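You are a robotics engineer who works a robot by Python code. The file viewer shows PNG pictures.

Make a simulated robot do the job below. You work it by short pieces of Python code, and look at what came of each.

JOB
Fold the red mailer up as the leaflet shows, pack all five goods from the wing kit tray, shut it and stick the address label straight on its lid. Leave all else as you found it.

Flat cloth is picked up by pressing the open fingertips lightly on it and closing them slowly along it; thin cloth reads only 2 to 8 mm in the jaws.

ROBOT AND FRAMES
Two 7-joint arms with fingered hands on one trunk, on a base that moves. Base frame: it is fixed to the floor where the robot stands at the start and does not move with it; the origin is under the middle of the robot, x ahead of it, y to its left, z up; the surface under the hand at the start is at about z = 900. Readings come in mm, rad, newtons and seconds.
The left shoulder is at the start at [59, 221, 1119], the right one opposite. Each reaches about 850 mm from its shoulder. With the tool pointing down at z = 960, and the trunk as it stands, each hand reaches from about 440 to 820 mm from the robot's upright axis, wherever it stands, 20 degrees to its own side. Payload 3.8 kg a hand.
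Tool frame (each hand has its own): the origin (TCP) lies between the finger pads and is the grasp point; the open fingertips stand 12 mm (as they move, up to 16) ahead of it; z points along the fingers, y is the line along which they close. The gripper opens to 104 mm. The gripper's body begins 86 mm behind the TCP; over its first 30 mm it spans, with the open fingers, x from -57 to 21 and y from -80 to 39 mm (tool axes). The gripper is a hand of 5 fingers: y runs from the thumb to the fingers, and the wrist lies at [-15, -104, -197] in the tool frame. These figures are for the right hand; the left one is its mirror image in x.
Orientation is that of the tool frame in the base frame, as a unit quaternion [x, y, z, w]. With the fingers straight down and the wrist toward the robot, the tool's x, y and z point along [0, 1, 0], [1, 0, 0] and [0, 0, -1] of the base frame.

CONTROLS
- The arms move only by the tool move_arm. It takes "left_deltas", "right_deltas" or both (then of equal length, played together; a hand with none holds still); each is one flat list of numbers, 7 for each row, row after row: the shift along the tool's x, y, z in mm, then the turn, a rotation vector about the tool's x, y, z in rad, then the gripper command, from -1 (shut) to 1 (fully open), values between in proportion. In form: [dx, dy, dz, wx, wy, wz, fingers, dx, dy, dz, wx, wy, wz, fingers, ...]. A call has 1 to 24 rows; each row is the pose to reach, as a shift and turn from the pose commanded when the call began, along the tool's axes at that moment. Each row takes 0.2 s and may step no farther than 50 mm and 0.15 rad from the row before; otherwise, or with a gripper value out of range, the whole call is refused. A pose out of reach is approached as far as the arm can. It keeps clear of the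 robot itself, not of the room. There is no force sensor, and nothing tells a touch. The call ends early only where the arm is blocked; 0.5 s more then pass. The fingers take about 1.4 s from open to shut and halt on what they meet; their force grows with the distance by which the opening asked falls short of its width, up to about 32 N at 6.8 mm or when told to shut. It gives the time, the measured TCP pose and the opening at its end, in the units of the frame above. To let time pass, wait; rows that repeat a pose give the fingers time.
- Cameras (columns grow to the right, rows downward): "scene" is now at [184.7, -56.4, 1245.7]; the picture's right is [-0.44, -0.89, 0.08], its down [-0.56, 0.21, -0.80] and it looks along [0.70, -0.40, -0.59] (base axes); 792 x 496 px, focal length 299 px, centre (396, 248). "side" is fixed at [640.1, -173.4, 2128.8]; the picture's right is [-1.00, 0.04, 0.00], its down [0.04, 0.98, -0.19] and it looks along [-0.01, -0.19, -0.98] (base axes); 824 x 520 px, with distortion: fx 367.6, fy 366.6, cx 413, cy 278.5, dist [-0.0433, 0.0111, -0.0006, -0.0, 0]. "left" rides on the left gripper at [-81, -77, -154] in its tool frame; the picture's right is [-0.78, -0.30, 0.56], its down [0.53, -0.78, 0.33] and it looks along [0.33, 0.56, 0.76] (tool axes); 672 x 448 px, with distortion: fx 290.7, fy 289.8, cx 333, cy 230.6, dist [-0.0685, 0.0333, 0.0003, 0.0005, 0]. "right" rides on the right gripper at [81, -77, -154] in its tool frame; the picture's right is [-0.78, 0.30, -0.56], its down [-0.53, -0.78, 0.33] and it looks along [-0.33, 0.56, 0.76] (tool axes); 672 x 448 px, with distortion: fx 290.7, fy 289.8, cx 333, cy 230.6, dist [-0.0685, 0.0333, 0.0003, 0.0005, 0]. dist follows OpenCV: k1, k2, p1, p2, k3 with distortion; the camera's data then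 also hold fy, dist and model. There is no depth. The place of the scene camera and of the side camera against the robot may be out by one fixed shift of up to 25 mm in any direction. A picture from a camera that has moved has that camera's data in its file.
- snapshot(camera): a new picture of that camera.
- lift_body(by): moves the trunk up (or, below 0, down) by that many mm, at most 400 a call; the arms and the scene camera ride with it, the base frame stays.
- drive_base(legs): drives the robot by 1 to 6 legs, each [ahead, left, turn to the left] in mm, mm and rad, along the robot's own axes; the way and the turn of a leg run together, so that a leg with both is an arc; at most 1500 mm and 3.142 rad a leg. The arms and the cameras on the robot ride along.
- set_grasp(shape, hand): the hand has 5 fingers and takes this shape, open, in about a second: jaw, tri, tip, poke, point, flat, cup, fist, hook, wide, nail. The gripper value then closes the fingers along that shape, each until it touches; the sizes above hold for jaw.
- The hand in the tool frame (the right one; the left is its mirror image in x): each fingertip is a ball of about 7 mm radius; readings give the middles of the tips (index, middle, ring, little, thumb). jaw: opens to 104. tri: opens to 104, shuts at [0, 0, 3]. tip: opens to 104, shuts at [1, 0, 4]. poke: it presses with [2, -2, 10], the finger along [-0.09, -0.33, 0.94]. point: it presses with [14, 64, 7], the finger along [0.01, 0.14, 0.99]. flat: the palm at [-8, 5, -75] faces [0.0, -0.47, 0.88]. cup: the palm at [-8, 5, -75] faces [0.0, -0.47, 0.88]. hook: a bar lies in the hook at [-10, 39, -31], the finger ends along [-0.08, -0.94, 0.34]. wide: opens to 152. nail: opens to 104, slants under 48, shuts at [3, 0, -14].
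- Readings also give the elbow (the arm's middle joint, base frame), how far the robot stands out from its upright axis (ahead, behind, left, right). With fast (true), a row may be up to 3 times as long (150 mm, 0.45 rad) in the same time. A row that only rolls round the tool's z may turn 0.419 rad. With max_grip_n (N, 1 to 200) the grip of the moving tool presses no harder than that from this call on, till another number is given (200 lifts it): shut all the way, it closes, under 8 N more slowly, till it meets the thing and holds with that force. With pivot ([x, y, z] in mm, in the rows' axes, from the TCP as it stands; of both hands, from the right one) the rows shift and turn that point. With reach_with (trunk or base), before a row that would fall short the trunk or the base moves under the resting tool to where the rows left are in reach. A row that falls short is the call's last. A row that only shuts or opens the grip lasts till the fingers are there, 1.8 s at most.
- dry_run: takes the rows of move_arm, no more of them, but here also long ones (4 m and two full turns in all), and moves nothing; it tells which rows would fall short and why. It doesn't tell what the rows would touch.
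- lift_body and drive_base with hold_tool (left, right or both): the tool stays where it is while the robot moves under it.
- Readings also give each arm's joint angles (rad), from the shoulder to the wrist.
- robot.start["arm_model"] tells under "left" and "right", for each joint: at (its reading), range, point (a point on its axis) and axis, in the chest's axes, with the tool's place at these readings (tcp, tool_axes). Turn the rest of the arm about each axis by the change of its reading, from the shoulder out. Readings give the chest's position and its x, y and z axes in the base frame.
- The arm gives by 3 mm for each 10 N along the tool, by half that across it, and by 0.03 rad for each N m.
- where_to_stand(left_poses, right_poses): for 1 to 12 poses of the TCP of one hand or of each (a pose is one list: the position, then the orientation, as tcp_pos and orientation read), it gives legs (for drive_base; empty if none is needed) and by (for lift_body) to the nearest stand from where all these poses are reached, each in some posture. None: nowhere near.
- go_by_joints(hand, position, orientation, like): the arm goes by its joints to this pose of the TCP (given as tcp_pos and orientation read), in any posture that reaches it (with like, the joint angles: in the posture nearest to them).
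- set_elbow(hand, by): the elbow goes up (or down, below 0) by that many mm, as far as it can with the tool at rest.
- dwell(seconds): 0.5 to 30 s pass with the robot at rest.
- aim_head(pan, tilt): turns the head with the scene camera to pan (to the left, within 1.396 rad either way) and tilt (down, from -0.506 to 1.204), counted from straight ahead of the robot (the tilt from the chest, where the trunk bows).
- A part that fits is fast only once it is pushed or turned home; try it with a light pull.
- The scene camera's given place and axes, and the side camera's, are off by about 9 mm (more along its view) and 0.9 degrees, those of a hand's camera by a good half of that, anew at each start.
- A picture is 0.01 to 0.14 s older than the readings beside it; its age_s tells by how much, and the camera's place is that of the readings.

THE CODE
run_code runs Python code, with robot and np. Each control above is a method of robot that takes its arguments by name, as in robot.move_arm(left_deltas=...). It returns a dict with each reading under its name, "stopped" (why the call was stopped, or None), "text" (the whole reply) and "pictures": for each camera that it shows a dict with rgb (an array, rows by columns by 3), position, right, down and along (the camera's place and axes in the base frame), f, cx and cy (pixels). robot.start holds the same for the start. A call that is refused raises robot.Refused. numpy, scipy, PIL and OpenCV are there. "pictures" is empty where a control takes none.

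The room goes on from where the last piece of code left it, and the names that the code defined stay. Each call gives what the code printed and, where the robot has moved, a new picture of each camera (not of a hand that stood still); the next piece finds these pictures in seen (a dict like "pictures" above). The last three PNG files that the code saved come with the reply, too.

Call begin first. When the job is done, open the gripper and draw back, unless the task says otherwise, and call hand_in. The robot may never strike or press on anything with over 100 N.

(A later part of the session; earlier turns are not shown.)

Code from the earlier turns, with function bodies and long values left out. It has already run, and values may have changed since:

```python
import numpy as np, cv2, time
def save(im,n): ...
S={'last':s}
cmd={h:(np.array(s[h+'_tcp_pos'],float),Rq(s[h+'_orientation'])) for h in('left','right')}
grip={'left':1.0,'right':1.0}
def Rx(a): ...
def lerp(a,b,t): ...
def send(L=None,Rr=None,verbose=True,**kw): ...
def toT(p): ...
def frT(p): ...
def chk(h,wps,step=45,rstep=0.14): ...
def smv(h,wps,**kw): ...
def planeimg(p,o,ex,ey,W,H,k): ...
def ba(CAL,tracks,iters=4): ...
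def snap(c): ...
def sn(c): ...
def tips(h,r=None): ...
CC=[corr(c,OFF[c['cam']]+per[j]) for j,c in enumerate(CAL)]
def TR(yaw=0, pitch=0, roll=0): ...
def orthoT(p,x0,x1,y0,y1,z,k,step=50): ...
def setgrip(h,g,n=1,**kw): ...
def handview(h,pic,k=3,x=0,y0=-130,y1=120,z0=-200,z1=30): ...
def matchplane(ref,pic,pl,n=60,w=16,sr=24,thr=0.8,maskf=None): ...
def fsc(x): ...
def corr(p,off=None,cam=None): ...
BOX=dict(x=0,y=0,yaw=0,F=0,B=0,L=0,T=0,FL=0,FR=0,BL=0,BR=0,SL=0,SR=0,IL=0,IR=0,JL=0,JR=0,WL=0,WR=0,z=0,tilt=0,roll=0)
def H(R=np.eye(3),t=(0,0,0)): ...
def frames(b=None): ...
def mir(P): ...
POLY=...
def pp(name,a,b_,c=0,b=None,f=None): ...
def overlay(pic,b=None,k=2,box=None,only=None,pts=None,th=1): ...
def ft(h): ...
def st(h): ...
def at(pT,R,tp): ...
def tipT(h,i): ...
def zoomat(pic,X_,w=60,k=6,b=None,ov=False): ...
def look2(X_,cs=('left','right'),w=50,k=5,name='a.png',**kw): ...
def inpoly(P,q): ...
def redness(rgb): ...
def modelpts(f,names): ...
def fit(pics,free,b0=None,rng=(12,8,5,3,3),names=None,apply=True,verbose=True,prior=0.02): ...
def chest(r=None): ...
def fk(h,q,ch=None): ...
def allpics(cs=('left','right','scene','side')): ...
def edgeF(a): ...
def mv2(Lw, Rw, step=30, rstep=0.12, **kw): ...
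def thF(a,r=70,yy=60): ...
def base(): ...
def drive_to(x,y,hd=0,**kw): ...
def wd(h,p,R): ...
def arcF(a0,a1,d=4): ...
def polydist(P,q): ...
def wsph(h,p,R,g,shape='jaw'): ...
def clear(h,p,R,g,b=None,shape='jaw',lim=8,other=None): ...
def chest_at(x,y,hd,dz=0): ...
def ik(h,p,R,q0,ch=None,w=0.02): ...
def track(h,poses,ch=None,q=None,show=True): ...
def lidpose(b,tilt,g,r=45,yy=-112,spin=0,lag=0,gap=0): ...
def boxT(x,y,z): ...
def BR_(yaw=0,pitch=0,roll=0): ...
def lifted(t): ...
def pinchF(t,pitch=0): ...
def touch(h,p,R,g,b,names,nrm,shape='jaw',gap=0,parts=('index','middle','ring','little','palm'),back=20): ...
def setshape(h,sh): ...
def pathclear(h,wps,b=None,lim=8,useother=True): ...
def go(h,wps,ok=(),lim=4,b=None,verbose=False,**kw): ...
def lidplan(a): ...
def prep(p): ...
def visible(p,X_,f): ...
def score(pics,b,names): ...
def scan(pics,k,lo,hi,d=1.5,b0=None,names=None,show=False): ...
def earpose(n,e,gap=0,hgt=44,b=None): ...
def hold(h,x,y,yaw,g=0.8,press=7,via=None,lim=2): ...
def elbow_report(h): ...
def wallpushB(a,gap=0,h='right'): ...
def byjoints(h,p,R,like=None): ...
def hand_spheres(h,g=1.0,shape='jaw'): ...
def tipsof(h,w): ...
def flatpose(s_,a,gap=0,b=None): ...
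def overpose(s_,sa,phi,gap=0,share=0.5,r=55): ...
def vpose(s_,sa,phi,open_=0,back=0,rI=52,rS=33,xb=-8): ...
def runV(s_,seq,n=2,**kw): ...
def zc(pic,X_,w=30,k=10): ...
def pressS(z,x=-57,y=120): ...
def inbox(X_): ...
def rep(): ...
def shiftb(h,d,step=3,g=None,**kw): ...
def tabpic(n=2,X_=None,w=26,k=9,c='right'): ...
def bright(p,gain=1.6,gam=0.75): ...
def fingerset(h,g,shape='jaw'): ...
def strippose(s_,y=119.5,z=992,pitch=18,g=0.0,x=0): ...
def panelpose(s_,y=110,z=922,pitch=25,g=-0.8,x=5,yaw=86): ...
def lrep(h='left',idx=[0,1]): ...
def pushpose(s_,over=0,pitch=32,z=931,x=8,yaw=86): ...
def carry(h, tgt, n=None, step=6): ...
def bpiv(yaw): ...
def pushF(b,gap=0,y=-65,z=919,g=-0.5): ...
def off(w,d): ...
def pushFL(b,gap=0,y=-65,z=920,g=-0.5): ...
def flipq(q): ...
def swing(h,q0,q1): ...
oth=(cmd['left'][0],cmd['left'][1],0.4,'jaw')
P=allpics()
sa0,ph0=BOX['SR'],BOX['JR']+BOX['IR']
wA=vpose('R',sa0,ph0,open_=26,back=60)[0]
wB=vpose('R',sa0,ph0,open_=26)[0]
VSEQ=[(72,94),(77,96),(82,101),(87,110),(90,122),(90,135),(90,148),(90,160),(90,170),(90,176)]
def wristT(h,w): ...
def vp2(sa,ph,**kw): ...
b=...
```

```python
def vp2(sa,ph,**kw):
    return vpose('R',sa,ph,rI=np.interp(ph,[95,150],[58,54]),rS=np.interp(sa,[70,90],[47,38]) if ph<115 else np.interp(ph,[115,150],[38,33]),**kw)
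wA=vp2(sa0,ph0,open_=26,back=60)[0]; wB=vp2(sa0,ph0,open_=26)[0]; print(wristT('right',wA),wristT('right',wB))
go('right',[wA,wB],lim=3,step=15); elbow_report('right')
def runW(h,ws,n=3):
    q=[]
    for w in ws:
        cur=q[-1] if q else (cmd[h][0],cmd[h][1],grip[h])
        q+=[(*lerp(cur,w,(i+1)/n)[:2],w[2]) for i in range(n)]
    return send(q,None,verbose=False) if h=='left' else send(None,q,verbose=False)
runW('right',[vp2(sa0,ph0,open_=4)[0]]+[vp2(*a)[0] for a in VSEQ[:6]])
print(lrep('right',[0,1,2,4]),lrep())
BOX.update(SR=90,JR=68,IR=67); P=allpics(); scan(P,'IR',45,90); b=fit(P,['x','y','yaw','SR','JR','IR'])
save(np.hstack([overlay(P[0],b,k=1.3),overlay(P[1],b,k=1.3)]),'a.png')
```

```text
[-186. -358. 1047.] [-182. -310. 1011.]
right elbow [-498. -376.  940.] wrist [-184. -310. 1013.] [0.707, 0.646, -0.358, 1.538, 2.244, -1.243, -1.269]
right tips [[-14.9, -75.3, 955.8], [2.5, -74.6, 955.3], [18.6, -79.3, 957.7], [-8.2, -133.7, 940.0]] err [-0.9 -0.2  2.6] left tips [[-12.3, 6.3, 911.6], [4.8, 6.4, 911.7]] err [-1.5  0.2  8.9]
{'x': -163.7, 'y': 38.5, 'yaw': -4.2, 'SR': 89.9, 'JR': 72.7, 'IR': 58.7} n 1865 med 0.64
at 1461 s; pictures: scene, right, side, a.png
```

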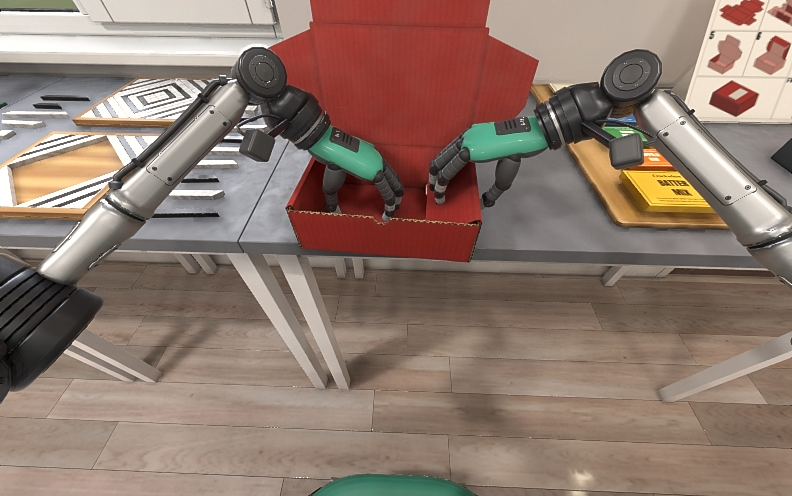

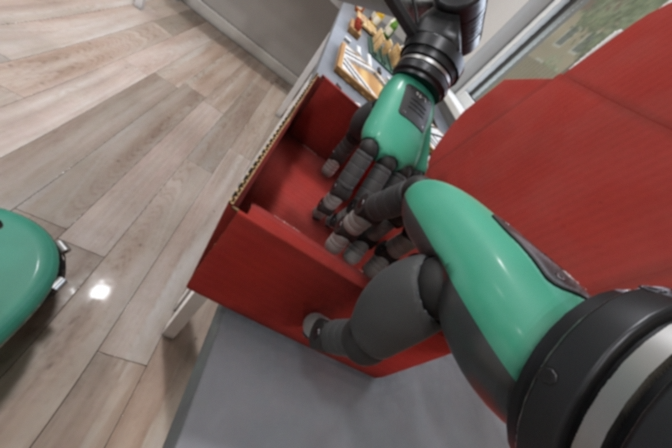

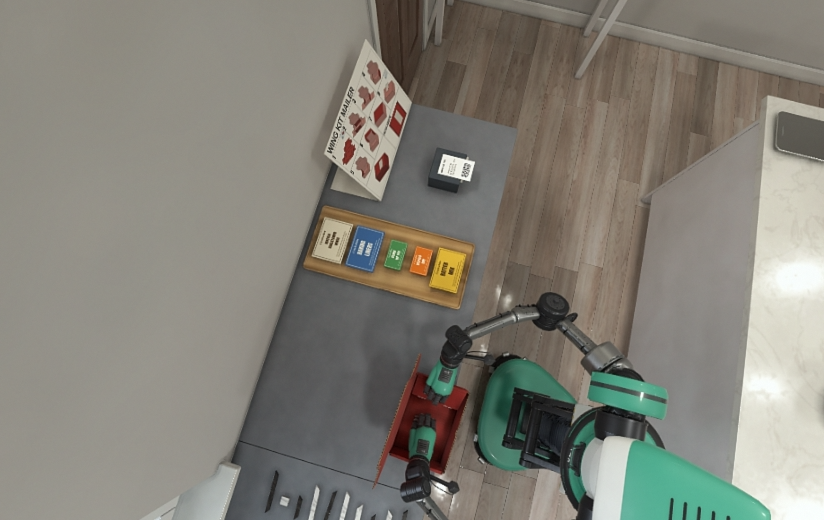

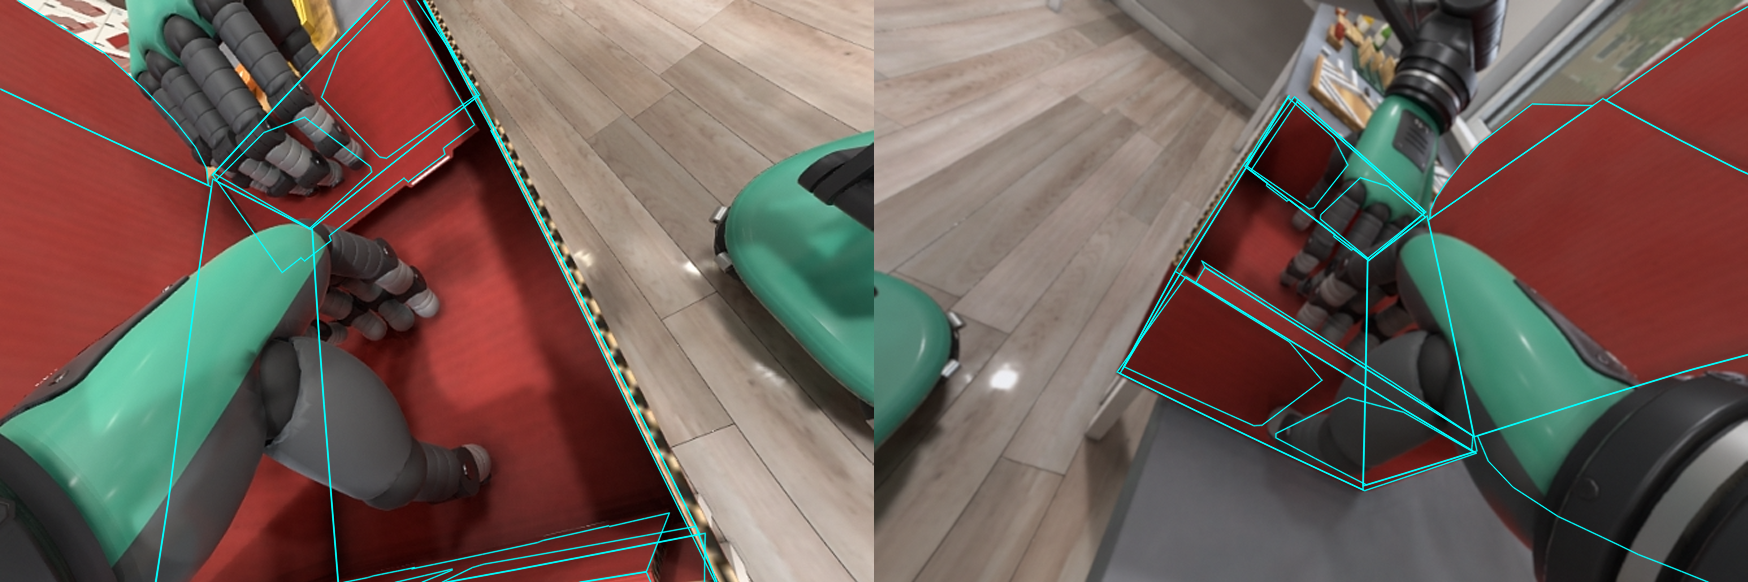

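```python
tabR=lambda x=-43: pp('0',x,-119.5,1.5)
def dn(w,d): return (w[0]-[0,0,d],w[1],w[2])
runW('right',[dn(vp2(90,148)[0],2),dn(vp2(90,160)[0],3)]); ims=[tabpic(2,tabR(),c='left',w=22,k=10)]; print(lrep('right',[0,1,2,4]))
for ph in (168,174,178,180):
    runW('right',[dn(vp2(90,ph)[0],4)]); ims.append(tabpic(2,tabR(),c='left',w=22,k=10)); print(ph,grip['right'],lrep('right',[0,1,2,4]))
setgrip('right',-0.88,3,verbose=False); ims.append(tabpic(2,tabR(),c='left',w=22,k=10)); print(lrep('right',[0,1,2,4]))
save(np.vstack([np.hstack(ims[i:i+3]) for i in (0,3)]),'a.png')
```

```text
right tips [[-14.3, -97.7, 936.5], [1.6, -96.6, 937.4], [19.0, -94.1, 940.3], [-8.9, -131.6, 936.3]] err [-0.3 -1.8  3. ]
168 -0.5714541648785916 right tips [[-14.6, -98.2, 935.3], [2.5, -97.6, 935.5], [19.3, -96.7, 939.6], [-7.7, -131.4, 937.4]] err [-0.6  1.1  6.1]
174 -0.6698325897924311 right tips [[-13.3, -99.0, 934.8], [2.1, -97.6, 935.7], [20.0, -100.1, 937.8], [-7.6, -132.0, 938.4]] err [-0.6  3.   7.2]
178 -0.7358990311564353 right tips [[-13.7, -100.9, 935.1], [2.2, -99.3, 935.4], [18.0, -102.0, 938.3], [-8.6, -132.0, 939.5]] err [-0.8  4.3  7.6]
180 -0.769020507743014 right tips [[-14.6, -101.8, 932.9], [2.2, -99.4, 933.6], [18.0, -102.0, 936.6], [-8.6, -132.0, 938.6]] err [-0.8  5.1  6.6]
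right tips [[-14.7, -102.4, 932.7], [1.8, -101.6, 933.6], [17.9, -102.5, 936.4], [-9.4, -131.2, 937.5]] err [-0.9  4.5  6.4]
at 1468 s; pictures: scene, right, side, a.png
```

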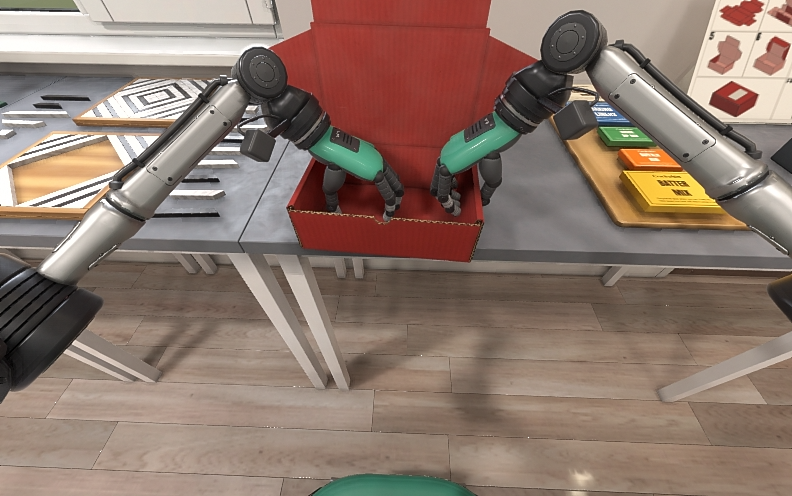

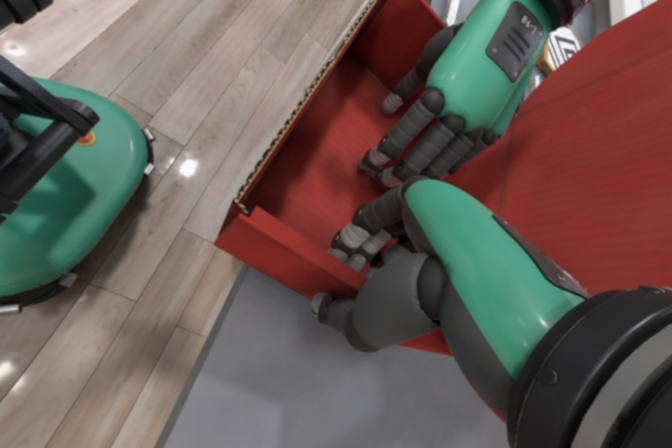

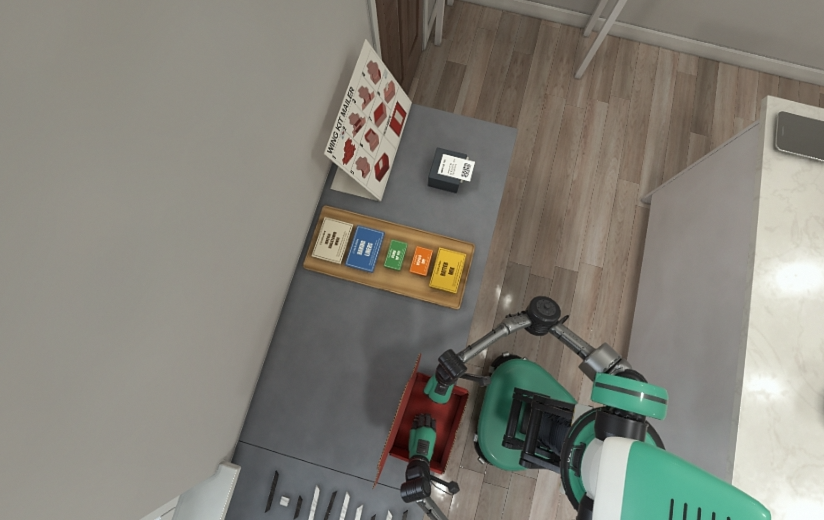

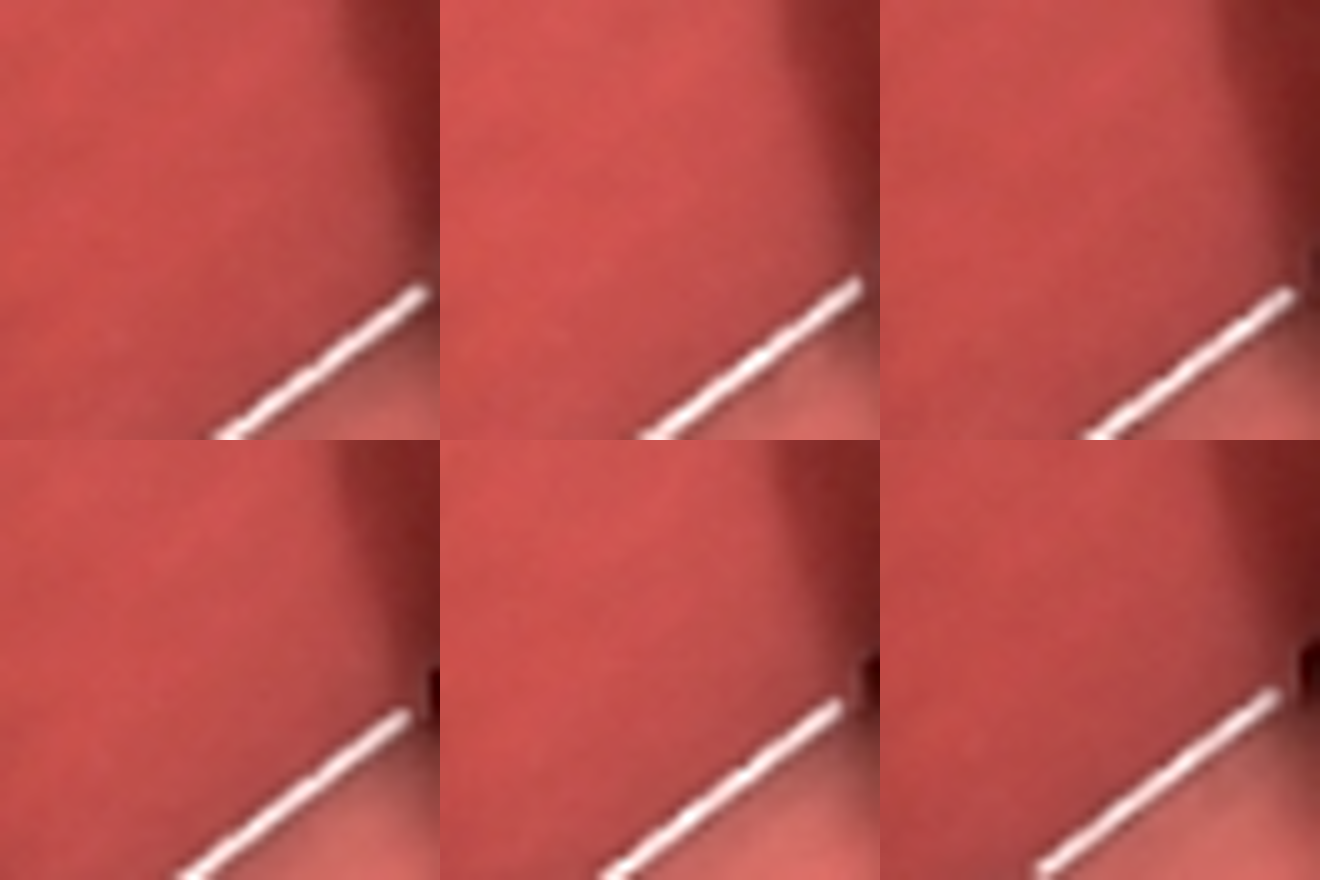

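```python
ims=[]
for dz,g in ((2,-0.88),(2,-0.9),(2,-1),(1.5,-1),(1.5,-1),(0,-1)):
    shiftb('right',[0,0,dz],2,g=g); setgrip('right',g,2,verbose=False); ims.append(tabpic(2,tabR(),c='left',w=30,k=7)); print(dz,g,lrep('right',[0,1,2,4]))
save(np.vstack([np.hstack(ims[i:i+3]) for i in (0,3)]),'a.png')
```

```text
2 -0.88 right tips [[-14.7, -108.2, 933.1], [1.8, -107.1, 934.1], [19.1, -106.2, 936.7], [-9.3, -132.3, 938.7]] err [-0.1  1.6  4.5]
2 -0.9 right tips [[-13.2, -112.8, 932.1], [0.7, -112.4, 932.8], [17.8, -111.4, 936.4], [-8.0, -131.5, 937.9]] err [-1.8 -1.5  1.9]
2 -1 right tips [[-12.0, -112.2, 932.1], [0.6, -112.4, 933.0], [16.7, -111.8, 935.9], [-8.1, -131.5, 938.1]] err [-1.9 -1.6  0.1]
1.5 -1 right tips [[-11.6, -113.5, 933.3], [0.8, -112.3, 933.2], [16.9, -111.7, 936.1], [-7.9, -131.4, 938.3]] err [-1.8 -1.4 -1.2]
1.5 -1 right tips [[-12.6, -112.8, 933.1], [1.8, -112.4, 933.7], [17.9, -111.8, 936.6], [-7.9, -131.9, 938.6]] err [-0.7 -1.5 -2.2]
0 -1 right tips [[-12.7, -112.7, 933.1], [1.7, -112.4, 933.7], [17.8, -111.8, 936.6], [-8.1, -131.8, 938.6]] err [-0.9 -1.5 -2.2]
at 1476 s; pictures: scene, right, side, a.png
```

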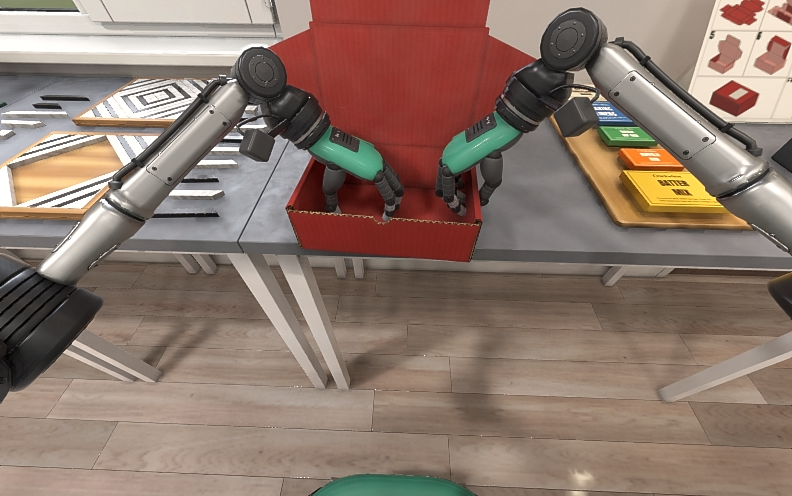

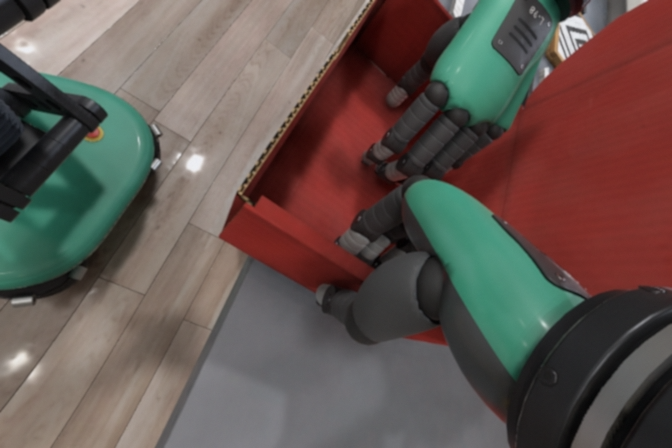

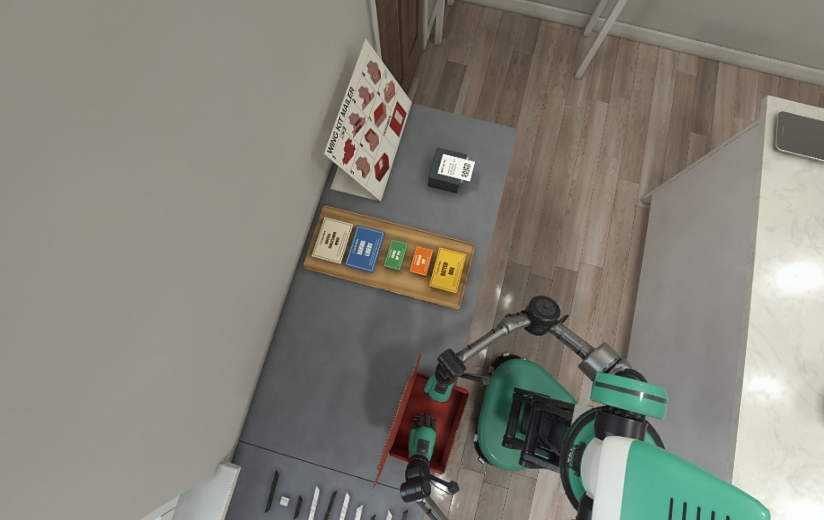

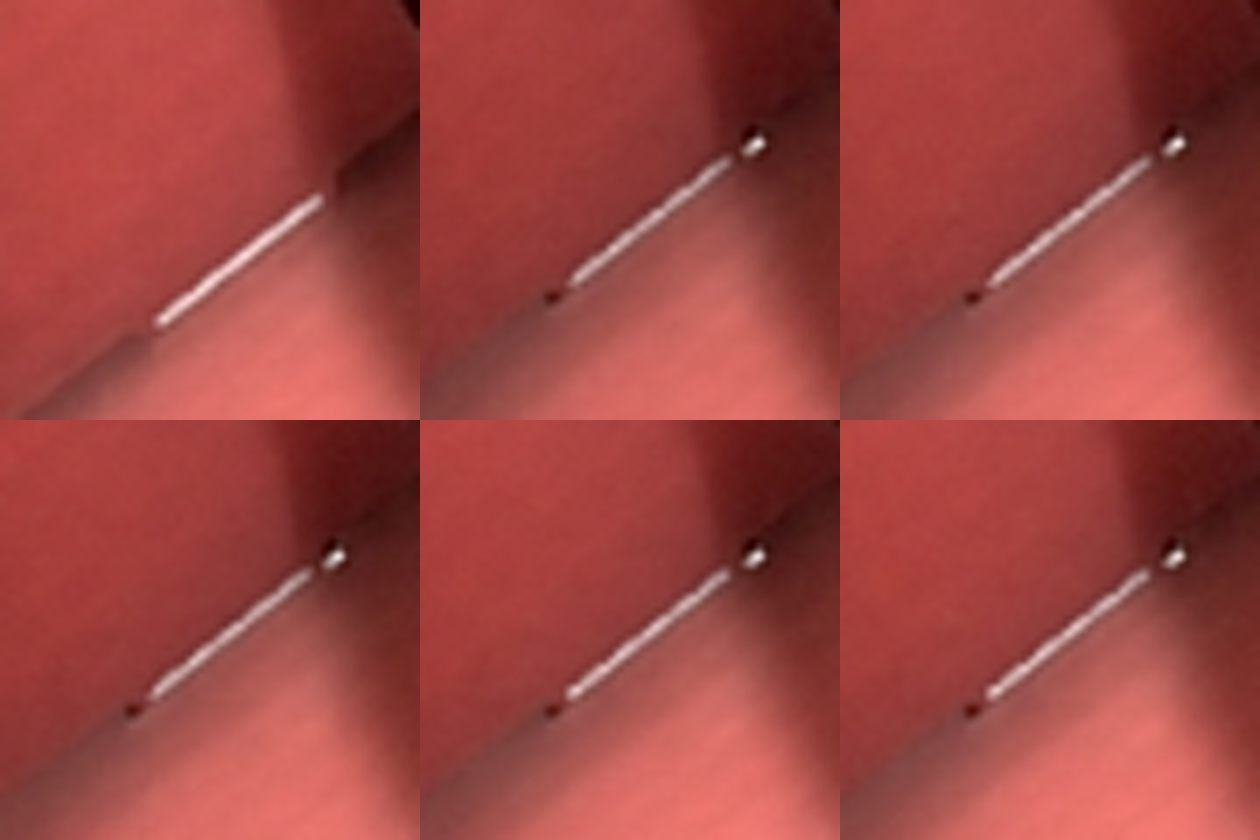

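```python
shiftb('right',[0,1.5,-8],2); robot.dwell(seconds=30); robot.dwell(seconds=30)
ims=[tabpic(2,tabR(),c='left',w=30,k=7)]; print(lrep('right',[0,1,2,4]))
shiftb('right',[0,0,4],2)
for g in (-0.85,-0.75,-0.65,-0.5,-0.2):
    setgrip('right',g,3,verbose=False); ims.append(tabpic(2,tabR(),c='left',w=30,k=7)); print(g,lrep('right',[0,1,2,4]))
save(np.vstack([np.hstack(ims[i:i+3]) for i in (0,3)]),'a.png')
```

```text
right tips [[-12.8, -111.9, 932.5], [1.6, -111.5, 933.8], [17.2, -112.4, 936.0], [-8.6, -130.8, 937.7]] err [-1.4 -2.   5. ]
-0.85 right tips [[-15.7, -112.1, 931.9], [3.0, -111.5, 933.3], [18.4, -111.0, 935.7], [-8.0, -131.7, 937.3]] err [-0.8 -1.6  0.7]
-0.75 right tips [[-15.0, -110.1, 932.4], [3.5, -110.2, 933.1], [20.2, -109.1, 935.0], [-7.4, -133.1, 936.3]] err [-0.3 -0.3  0.5]
-0.65 right tips [[-15.3, -109.3, 931.4], [2.7, -107.5, 931.7], [19.1, -106.0, 935.0], [-7.9, -134.8, 936.6]] err [-0.3 -0.3  0.1]
-0.5 right tips [[-14.3, -101.6, 929.0], [2.8, -101.6, 929.3], [18.3, -101.5, 932.7], [-7.7, -141.9, 937.3]] err [-0.3 -0.1  0.2]
-0.2 right tips [[-14.0, -93.5, 927.5], [4.0, -93.5, 926.7], [18.3, -92.2, 931.4], [-7.9, -148.5, 939.3]] err [-0.3 -0.2  0.2]
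at 1543 s; pictures: scene, right, side, a.png
```

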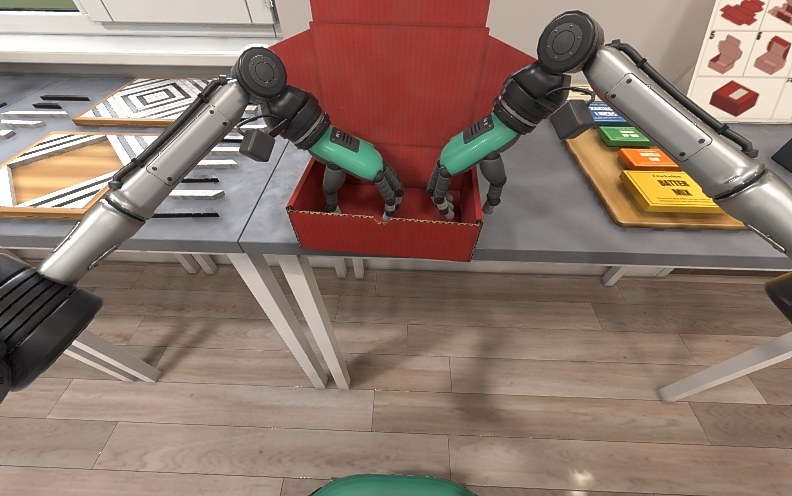

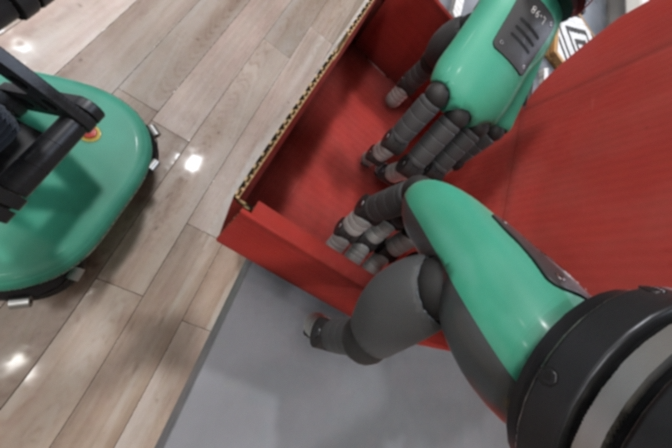

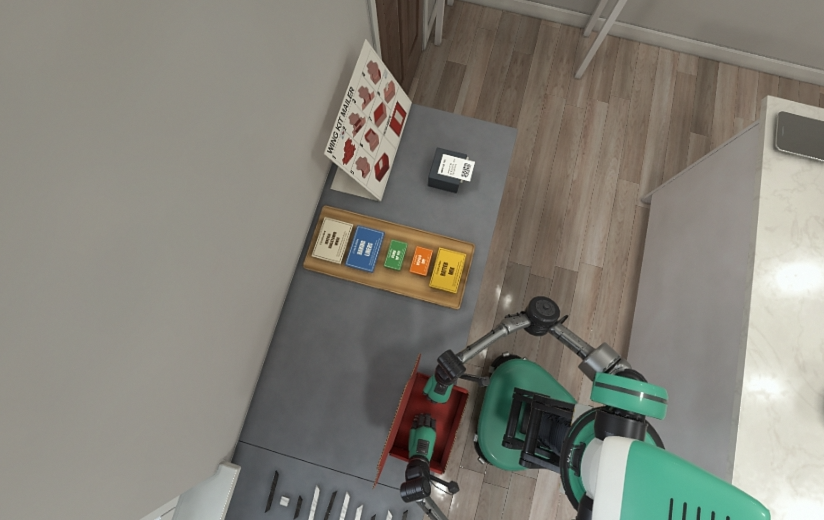

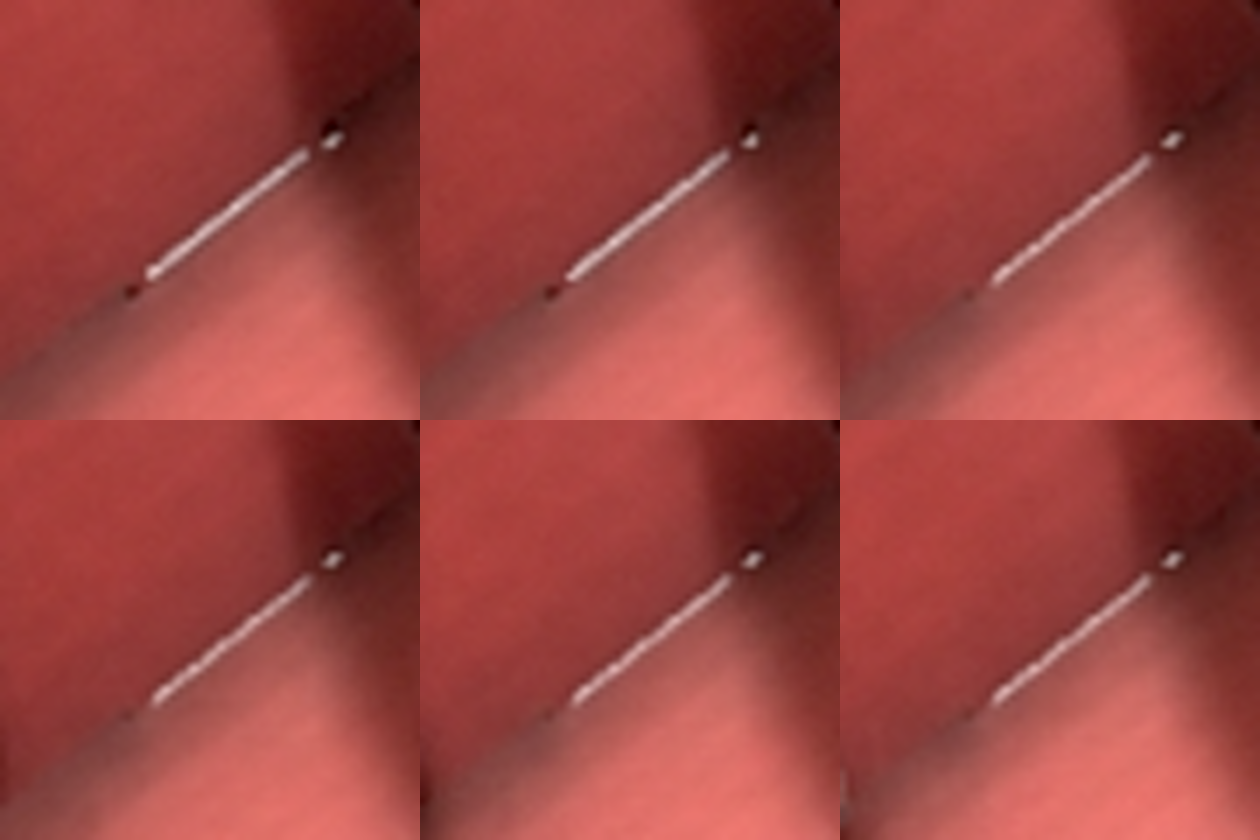

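```python
BOX.update(SR=90,JR=90,IR=90,SL=89.5)
P=allpics(); b=fit(P,['x','y','yaw','SR','SL','F','B','L'])
shiftb('left',[0,0,20],7); shiftb('left',[0,0,90],25)
wL,_=vpose('L',89.5,180,open_=36,rI=45,rS=37,xb=-8); wR,_=vpose('R',90,180,open_=36,rI=45,rS=37,xb=-8)
go('left',[(wL[0]+[0,0,80],wL[1],wL[2]),wL],lim=3)
go('right',[wR],lim=3,step=6)
send([(wL[0],wL[1],-0.9)]*3,[(wR[0],wR[1],-0.9)]*3,max_grip_n=10,verbose=False)
print(lrep('left',[0,1,4]),lrep('right',[0,1,4]))
def carry2(tgt,step=6):
    b0=dict(BOX); W0=frames()['0']; Ls={}
    for h in('left','right'):
        Hh=np.eye(4); Hh[:3,:3]=cmd[h][1]; Hh[:3,3]=cmd[h][0]; Ls[h]=np.linalg.inv(W0)@Hh
    n=int(max(2,np.hypot(tgt[0]-b0['x'],tgt[1]-b0['y'])/step,abs(tgt[2]-b0['yaw'])/1.5)); q={'left':[],'right':[]}
    for t in np.linspace(0,1,n+1)[1:]:
        W=frames({k:b0[k]+(v-b0[k])*t for k,v in zip(('x','y','yaw'),tgt)})['0']
        for h in q: M=W@Ls[h]; q[h].append((M[:3,3],M[:3,:3],grip[h]))
    for h in q:
        ok,t=chk(h,q[h])
        if not ok: print(t); raise RuntimeError('reach')
    send(q['left'],q['right'],verbose=False); BOX.update(dict(zip(('x','y','yaw'),tgt)))
carry2((-115,0,0))
print(lrep('left',[0,1,4]),lrep('right',[0,1,4]))
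send([(*cmd['left'][:2],-0.1)]*3,[(*cmd['right'][:2],-0.1)]*3,max_grip_n=200,verbose=False)
P=allpics(); b=fit(P,['x','y','yaw','SR','SL','F','B','L'])
print({k:v for k,v in S['last'].items() if 'stand' in k or 'out' in k or 'chest' in k})
```

```text
{'x': -164.8, 'y': 37.7, 'yaw': -4.2, 'SR': 89.9, 'SL': 88.3, 'F': 86.5, 'B': 89.1, 'L': -0.9} n 1743 med 0.5
left tips [[-13.0, 115.7, 938.2], [3.0, 114.6, 937.4], [-6.8, 136.2, 938.4]] err [ 0.4  1.8 -0. ] right tips [[-17.0, -109.4, 938.5], [0.7, -109.9, 939.1], [-10.5, -130.1, 939.6]] err [-2.4  1.5  0. ]
left tips [[-13.9, 113.8, 938.0], [2.1, 112.8, 937.2], [-8.1, 134.1, 938.7]] err [-0.6 -0.  -0.2] right tips [[-15.9, -109.7, 938.3], [1.8, -110.2, 938.8], [-9.3, -130.0, 939.9]] err [-1.4  1.2 -0.3]
{'x': -116.4, 'y': 1.0, 'yaw': 0.2, 'SR': 89.3, 'SL': 89.1, 'F': 87.5, 'B': 86.5, 'L': -1.3} n 1943 med 0.5
{"left joints allow a turn about the tool's z of": [0.873, -4.014], "right joints allow a turn about the tool's z of": [4.014, -0.873], 'stands out': [642.0, 382.0, 419.0, 439.0], 'chest position': [101.1, 171.2, 1135.0], 'chest axes': [[0.9411, -0.2976, -0.1605], [0.3015, 0.9535, 0.0], [0.153, -0.0484, 0.987]]}
at 1555 s; pictures: scene, right, left, side
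```

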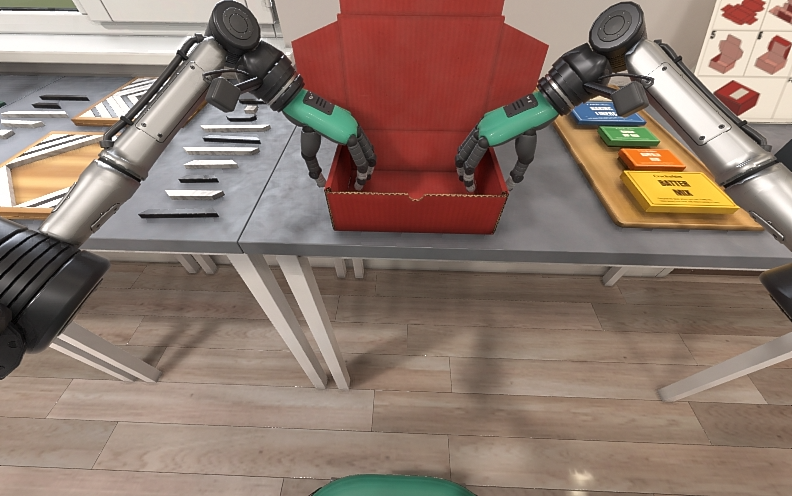

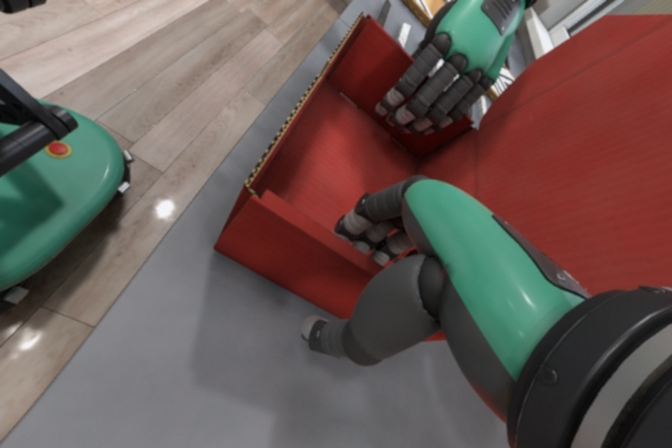

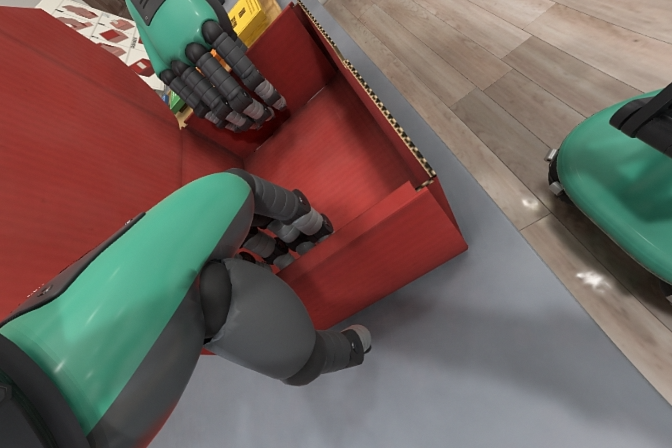

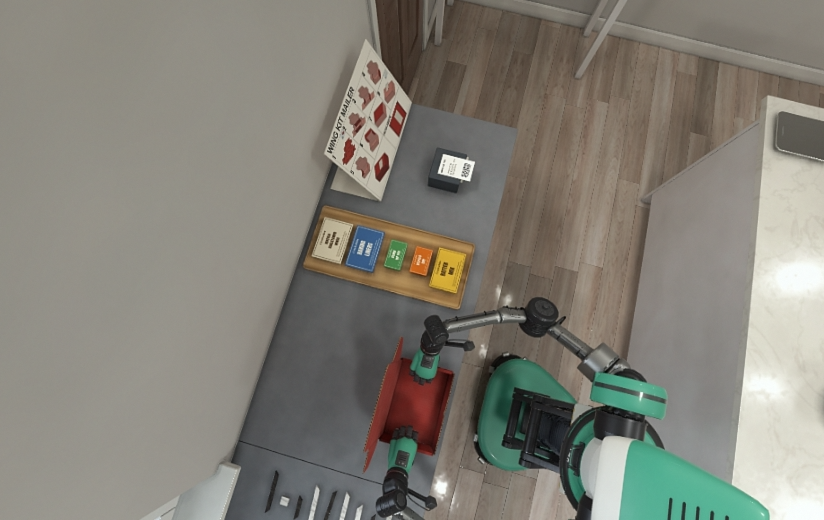

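```python
def mvb(wl,wr,**kw): return mv2(wl,wr,**kw)
send([(cmd['left'][0]+[0,0,z],cmd['left'][1],-0.1) for z in (20,45,70,95)],[(cmd['right'][0]+[0,0,z],cmd['right'][1],-0.1) for z in (20,45,70,95)],verbose=False)
ims=[tabpic(2,pp('0',x,y,1.5),c=c,w=20,k=9) for c,y in(('right',119.5),('left',-119.5)) for x in(-43,43)]
save(np.hstack(ims),'a.png')
P=allpics(); b=fit(P,['x','y','yaw','SR','SL','F','B','L','T','WL','WR'])
for n in ['L','T','WL','WR']: print(n,np.array(POLY[n]).round(1).tolist())
print(len(CC),[toT(p['position']).round().tolist() for p in CC])
for n,p in dict(y=(520,-430,928),o=(600,-470,928),g=(690,-495,927),b=(790,-525,924),be=(905,-560,920),lab=(480,-820,980)).items(): print(n,toT(np.array(p,float)).round())
```

```text
(Lw, Rw, step=30, rstep=0.12, **kw)
{'x': -117.4, 'y': 0.9, 'yaw': -0.1, 'SR': 89.1, 'SL': 88.7, 'F': 87.9, 'B': 89.4, 'L': -5.9, 'T': 2.5, 'WL': -2.4, 'WR': -3.2} n 2320 med 0.47
L [[0, -115], [159, -115], [159, 115], [0, 115]]
T [[0, -110], [62, -110], [71, -106], [75, -97], [75, 97], [71, 106], [62, 110], [0, 110]]
WL [[0, -2], [15, -5], [30, -14], [45, -29], [60, -50], [72, -72], [72, -128], [0, -152]]
WR [[0, 2], [15, 5], [30, 14], [45, 29], [60, 50], [72, 72], [72, 128], [0, 152]]
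15 [[-139.0, -728.0, 1274.0], [-151.0, -657.0, 1263.0], [-25.0, -548.0, 1283.0], [-153.0, -522.0, 1243.0], [-122.0, -628.0, 1200.0], [-173.0, -533.0, 1240.0], [-213.0, -381.0, 1249.0], [-104.0, -486.0, 1242.0], [-198.0, -399.0, 1220.0], [-74.0, -518.0, 1233.0], [-84.0, -588.0, 1222.0], [-204.0, -593.0, 1231.0], [-208.0, -519.0, 1231.0], [-468.0, -536.0, 1259.0], [-60.0, -157.0, 2149.0]]
y [-102. -436.  928.]
o [ -14. -451.  928.]
g [  79. -448.  927.]
b [ 184. -447.  924.]
be [ 304. -446.  920.]
lab [ -25. -821.  980.]
at 1556 s; pictures: scene, right, left, side, a.png
```

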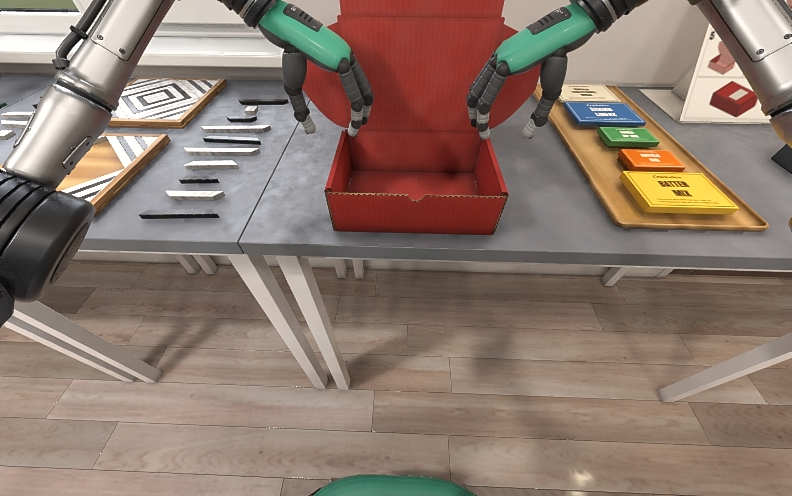

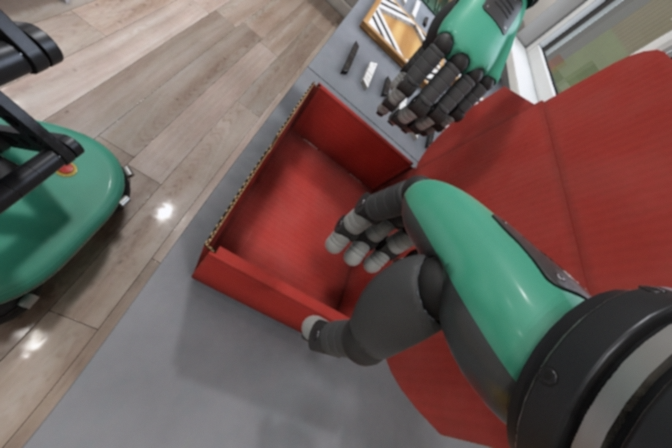

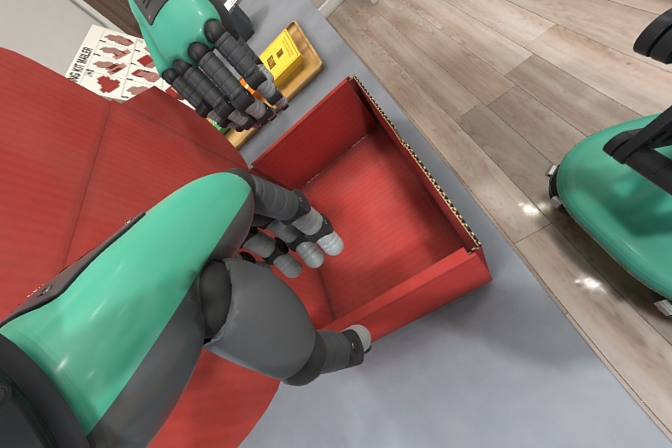

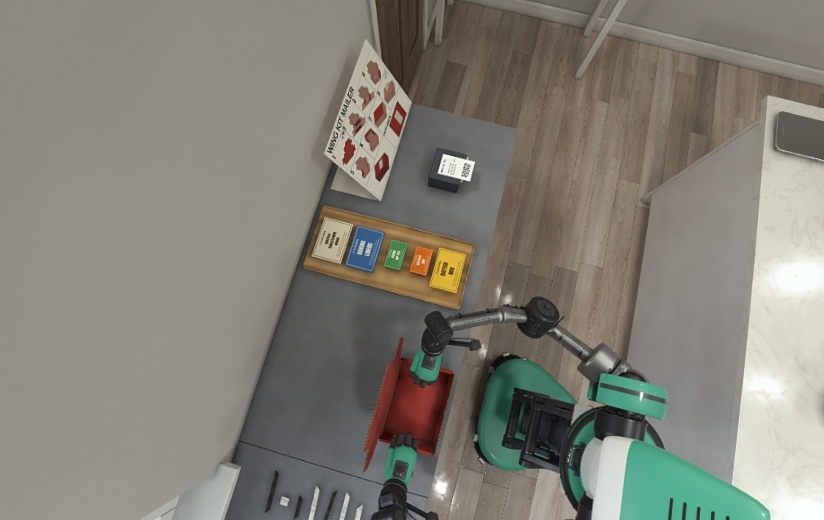

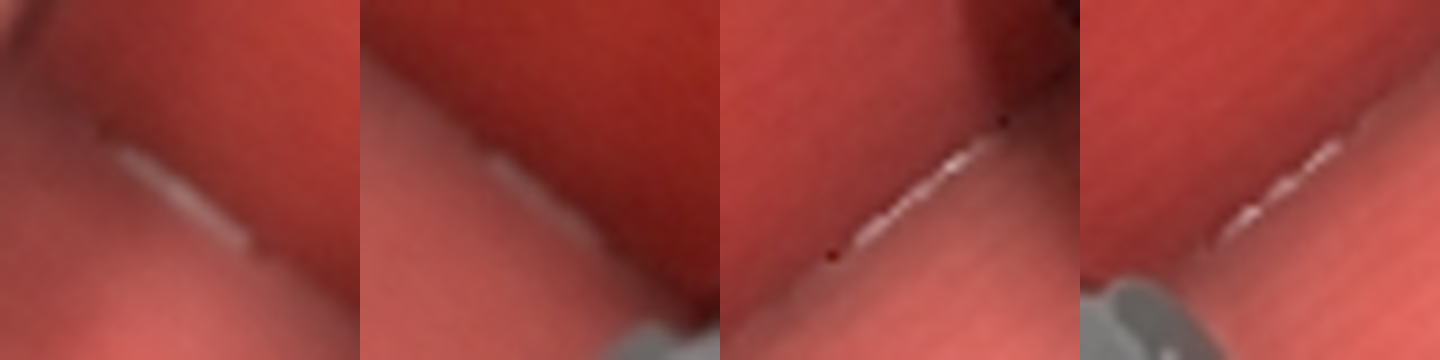

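```python
go('left',[(frT([-250,300,1070]),TR(-45,20),0),(frT([-390,450,1050]),TR(-20,30),0)],lim=5); elbow_report('left')
go('right',[(frT([-200,-250,1080]),TR(50,15),0.5)],lim=5); elbow_report('right')
drive_to(-620,-220,0)
print(toT(cmd['right'][0]),toT(cmd['left'][0]))
GP=[]
for p,yaw,pit in [((-60,-480,1030),0,5),((90,-480,1030),0,12),((-30,-380,1020),70,10),((130,-380,1020),60,20)]:
    w=(frT(p),TR(yaw,pit),0.5); print(p,round(wd('right',*w[:2])),chk('right',[w])[0])
    go('right',[w],lim=5); GP.append(snap('right'))
elbow_report('right')
save(np.vstack([np.hstack([GP[0]['rgb'],GP[1]['rgb']]),np.hstack([GP[2]['rgb'],GP[3]['rgb']])]),'a.png')
```

```text
left elbow [-690.  402.  892.] wrist [-564.  530. 1168.] [-0.072, 0.508, 1.349, 2.304, 1.665, -1.676, -0.431]
right elbow [-555. -484. 1090.] wrist [-285. -375. 1245.] [1.03, 1.283, -0.426, 1.894, 1.852, -1.215, -0.354]
base [-615.5 -227.2   -0.3] None
[-119.442 -490.421 1080.6  ] [-311.2   209.31 1052.1 ]
(-60, -480, 1030) 394 True
(90, -480, 1030) 517 True
(-30, -380, 1020) 509 True
(130, -380, 1020) 630 False
right hand would fall short: row 1 (row 1: the arm is stretched; short by 11.0 mm and 0.017 rad; the last pose is in reach with the trunk moved by -50.0 mm; with reach_with the robot looks for a place from which the rows are in reach)
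right fingertips at the last pose, as now bent (base frame): [[788.0, -410.0, 1032.0], [799.0, -423.0, 1032.0], [810.0, -436.0, 1036.0], [817.0, -448.0, 1050.0], [727.0, -474.0, 1001.0]]
Traceback (most recent call last):
  File "code135", line 8, in <module>
    go('right',[w],lim=5); GP.append(snap('right'))
    ~~^^^^^^^^^^^^^^^^^^^
  File "code44", line 16, in go
    return smv(h,wps,verbose=verbose,**kw)
  File "code8", line 9, in smv
    if not ok: print(t); raise RuntimeError('unreachable')
                         ^^^^^^^^^^^^^^^^^^^^^^^^^^^^^^^^^
RuntimeError: unreachable
at 1571 s; pictures: scene, right, left, side
```

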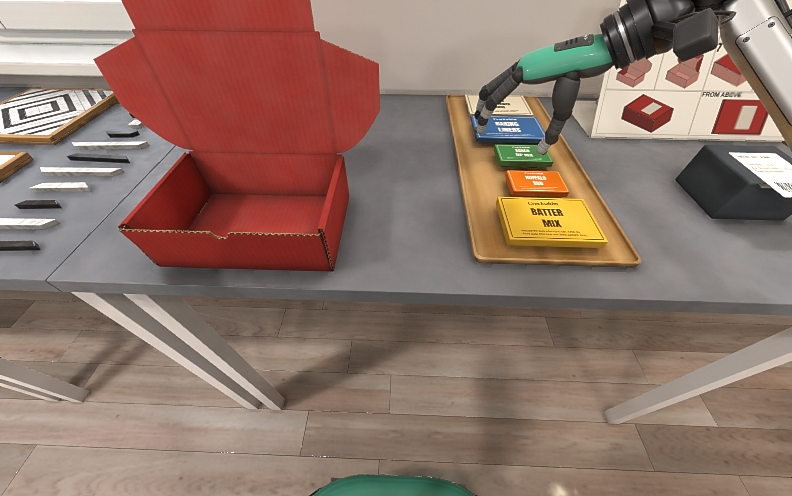

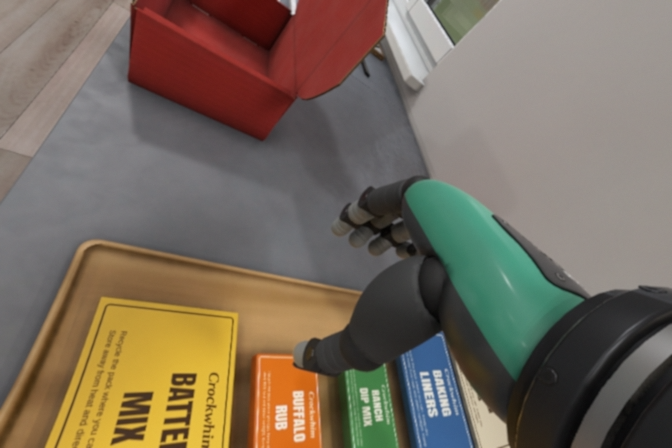

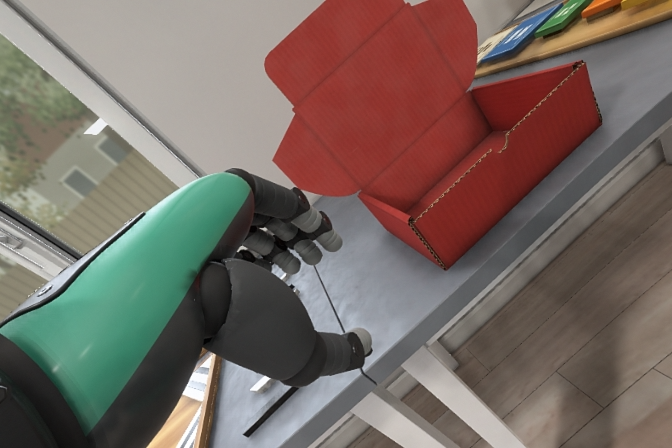

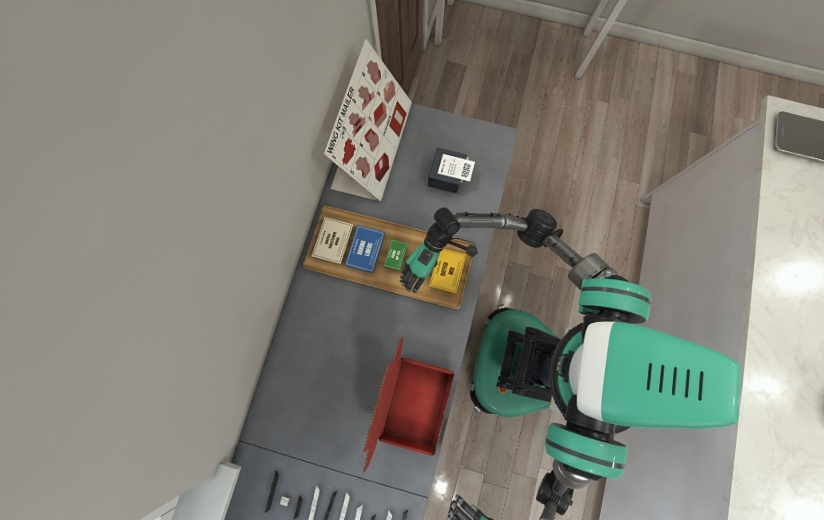

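```python
w=(frT((170,-500,1020)),TR(0,22),0.5); go('right',[w],lim=5); GP.append(snap('right'))
save(np.vstack([np.hstack([GP[0]['rgb'],GP[1]['rgb']]),np.hstack([GP[2]['rgb'],GP[3]['rgb']])]),'a.png')
save(np.hstack([orthoT(p,-200,390,-550,-320,926,1.7) for p in (GP[0],GP[1],GP[3],CC[7])]),'b.png')
P=allpics(); b=fit(P,['x','y','yaw','F','B','L'],apply=False)
```

```text
{'x': -116.9, 'y': 2.7, 'yaw': 0.0, 'F': 87.6, 'B': 89.3, 'L': -5.9} n 2000 med 0.45
at 1573 s; pictures: scene, right, side, a.png, b.png
```

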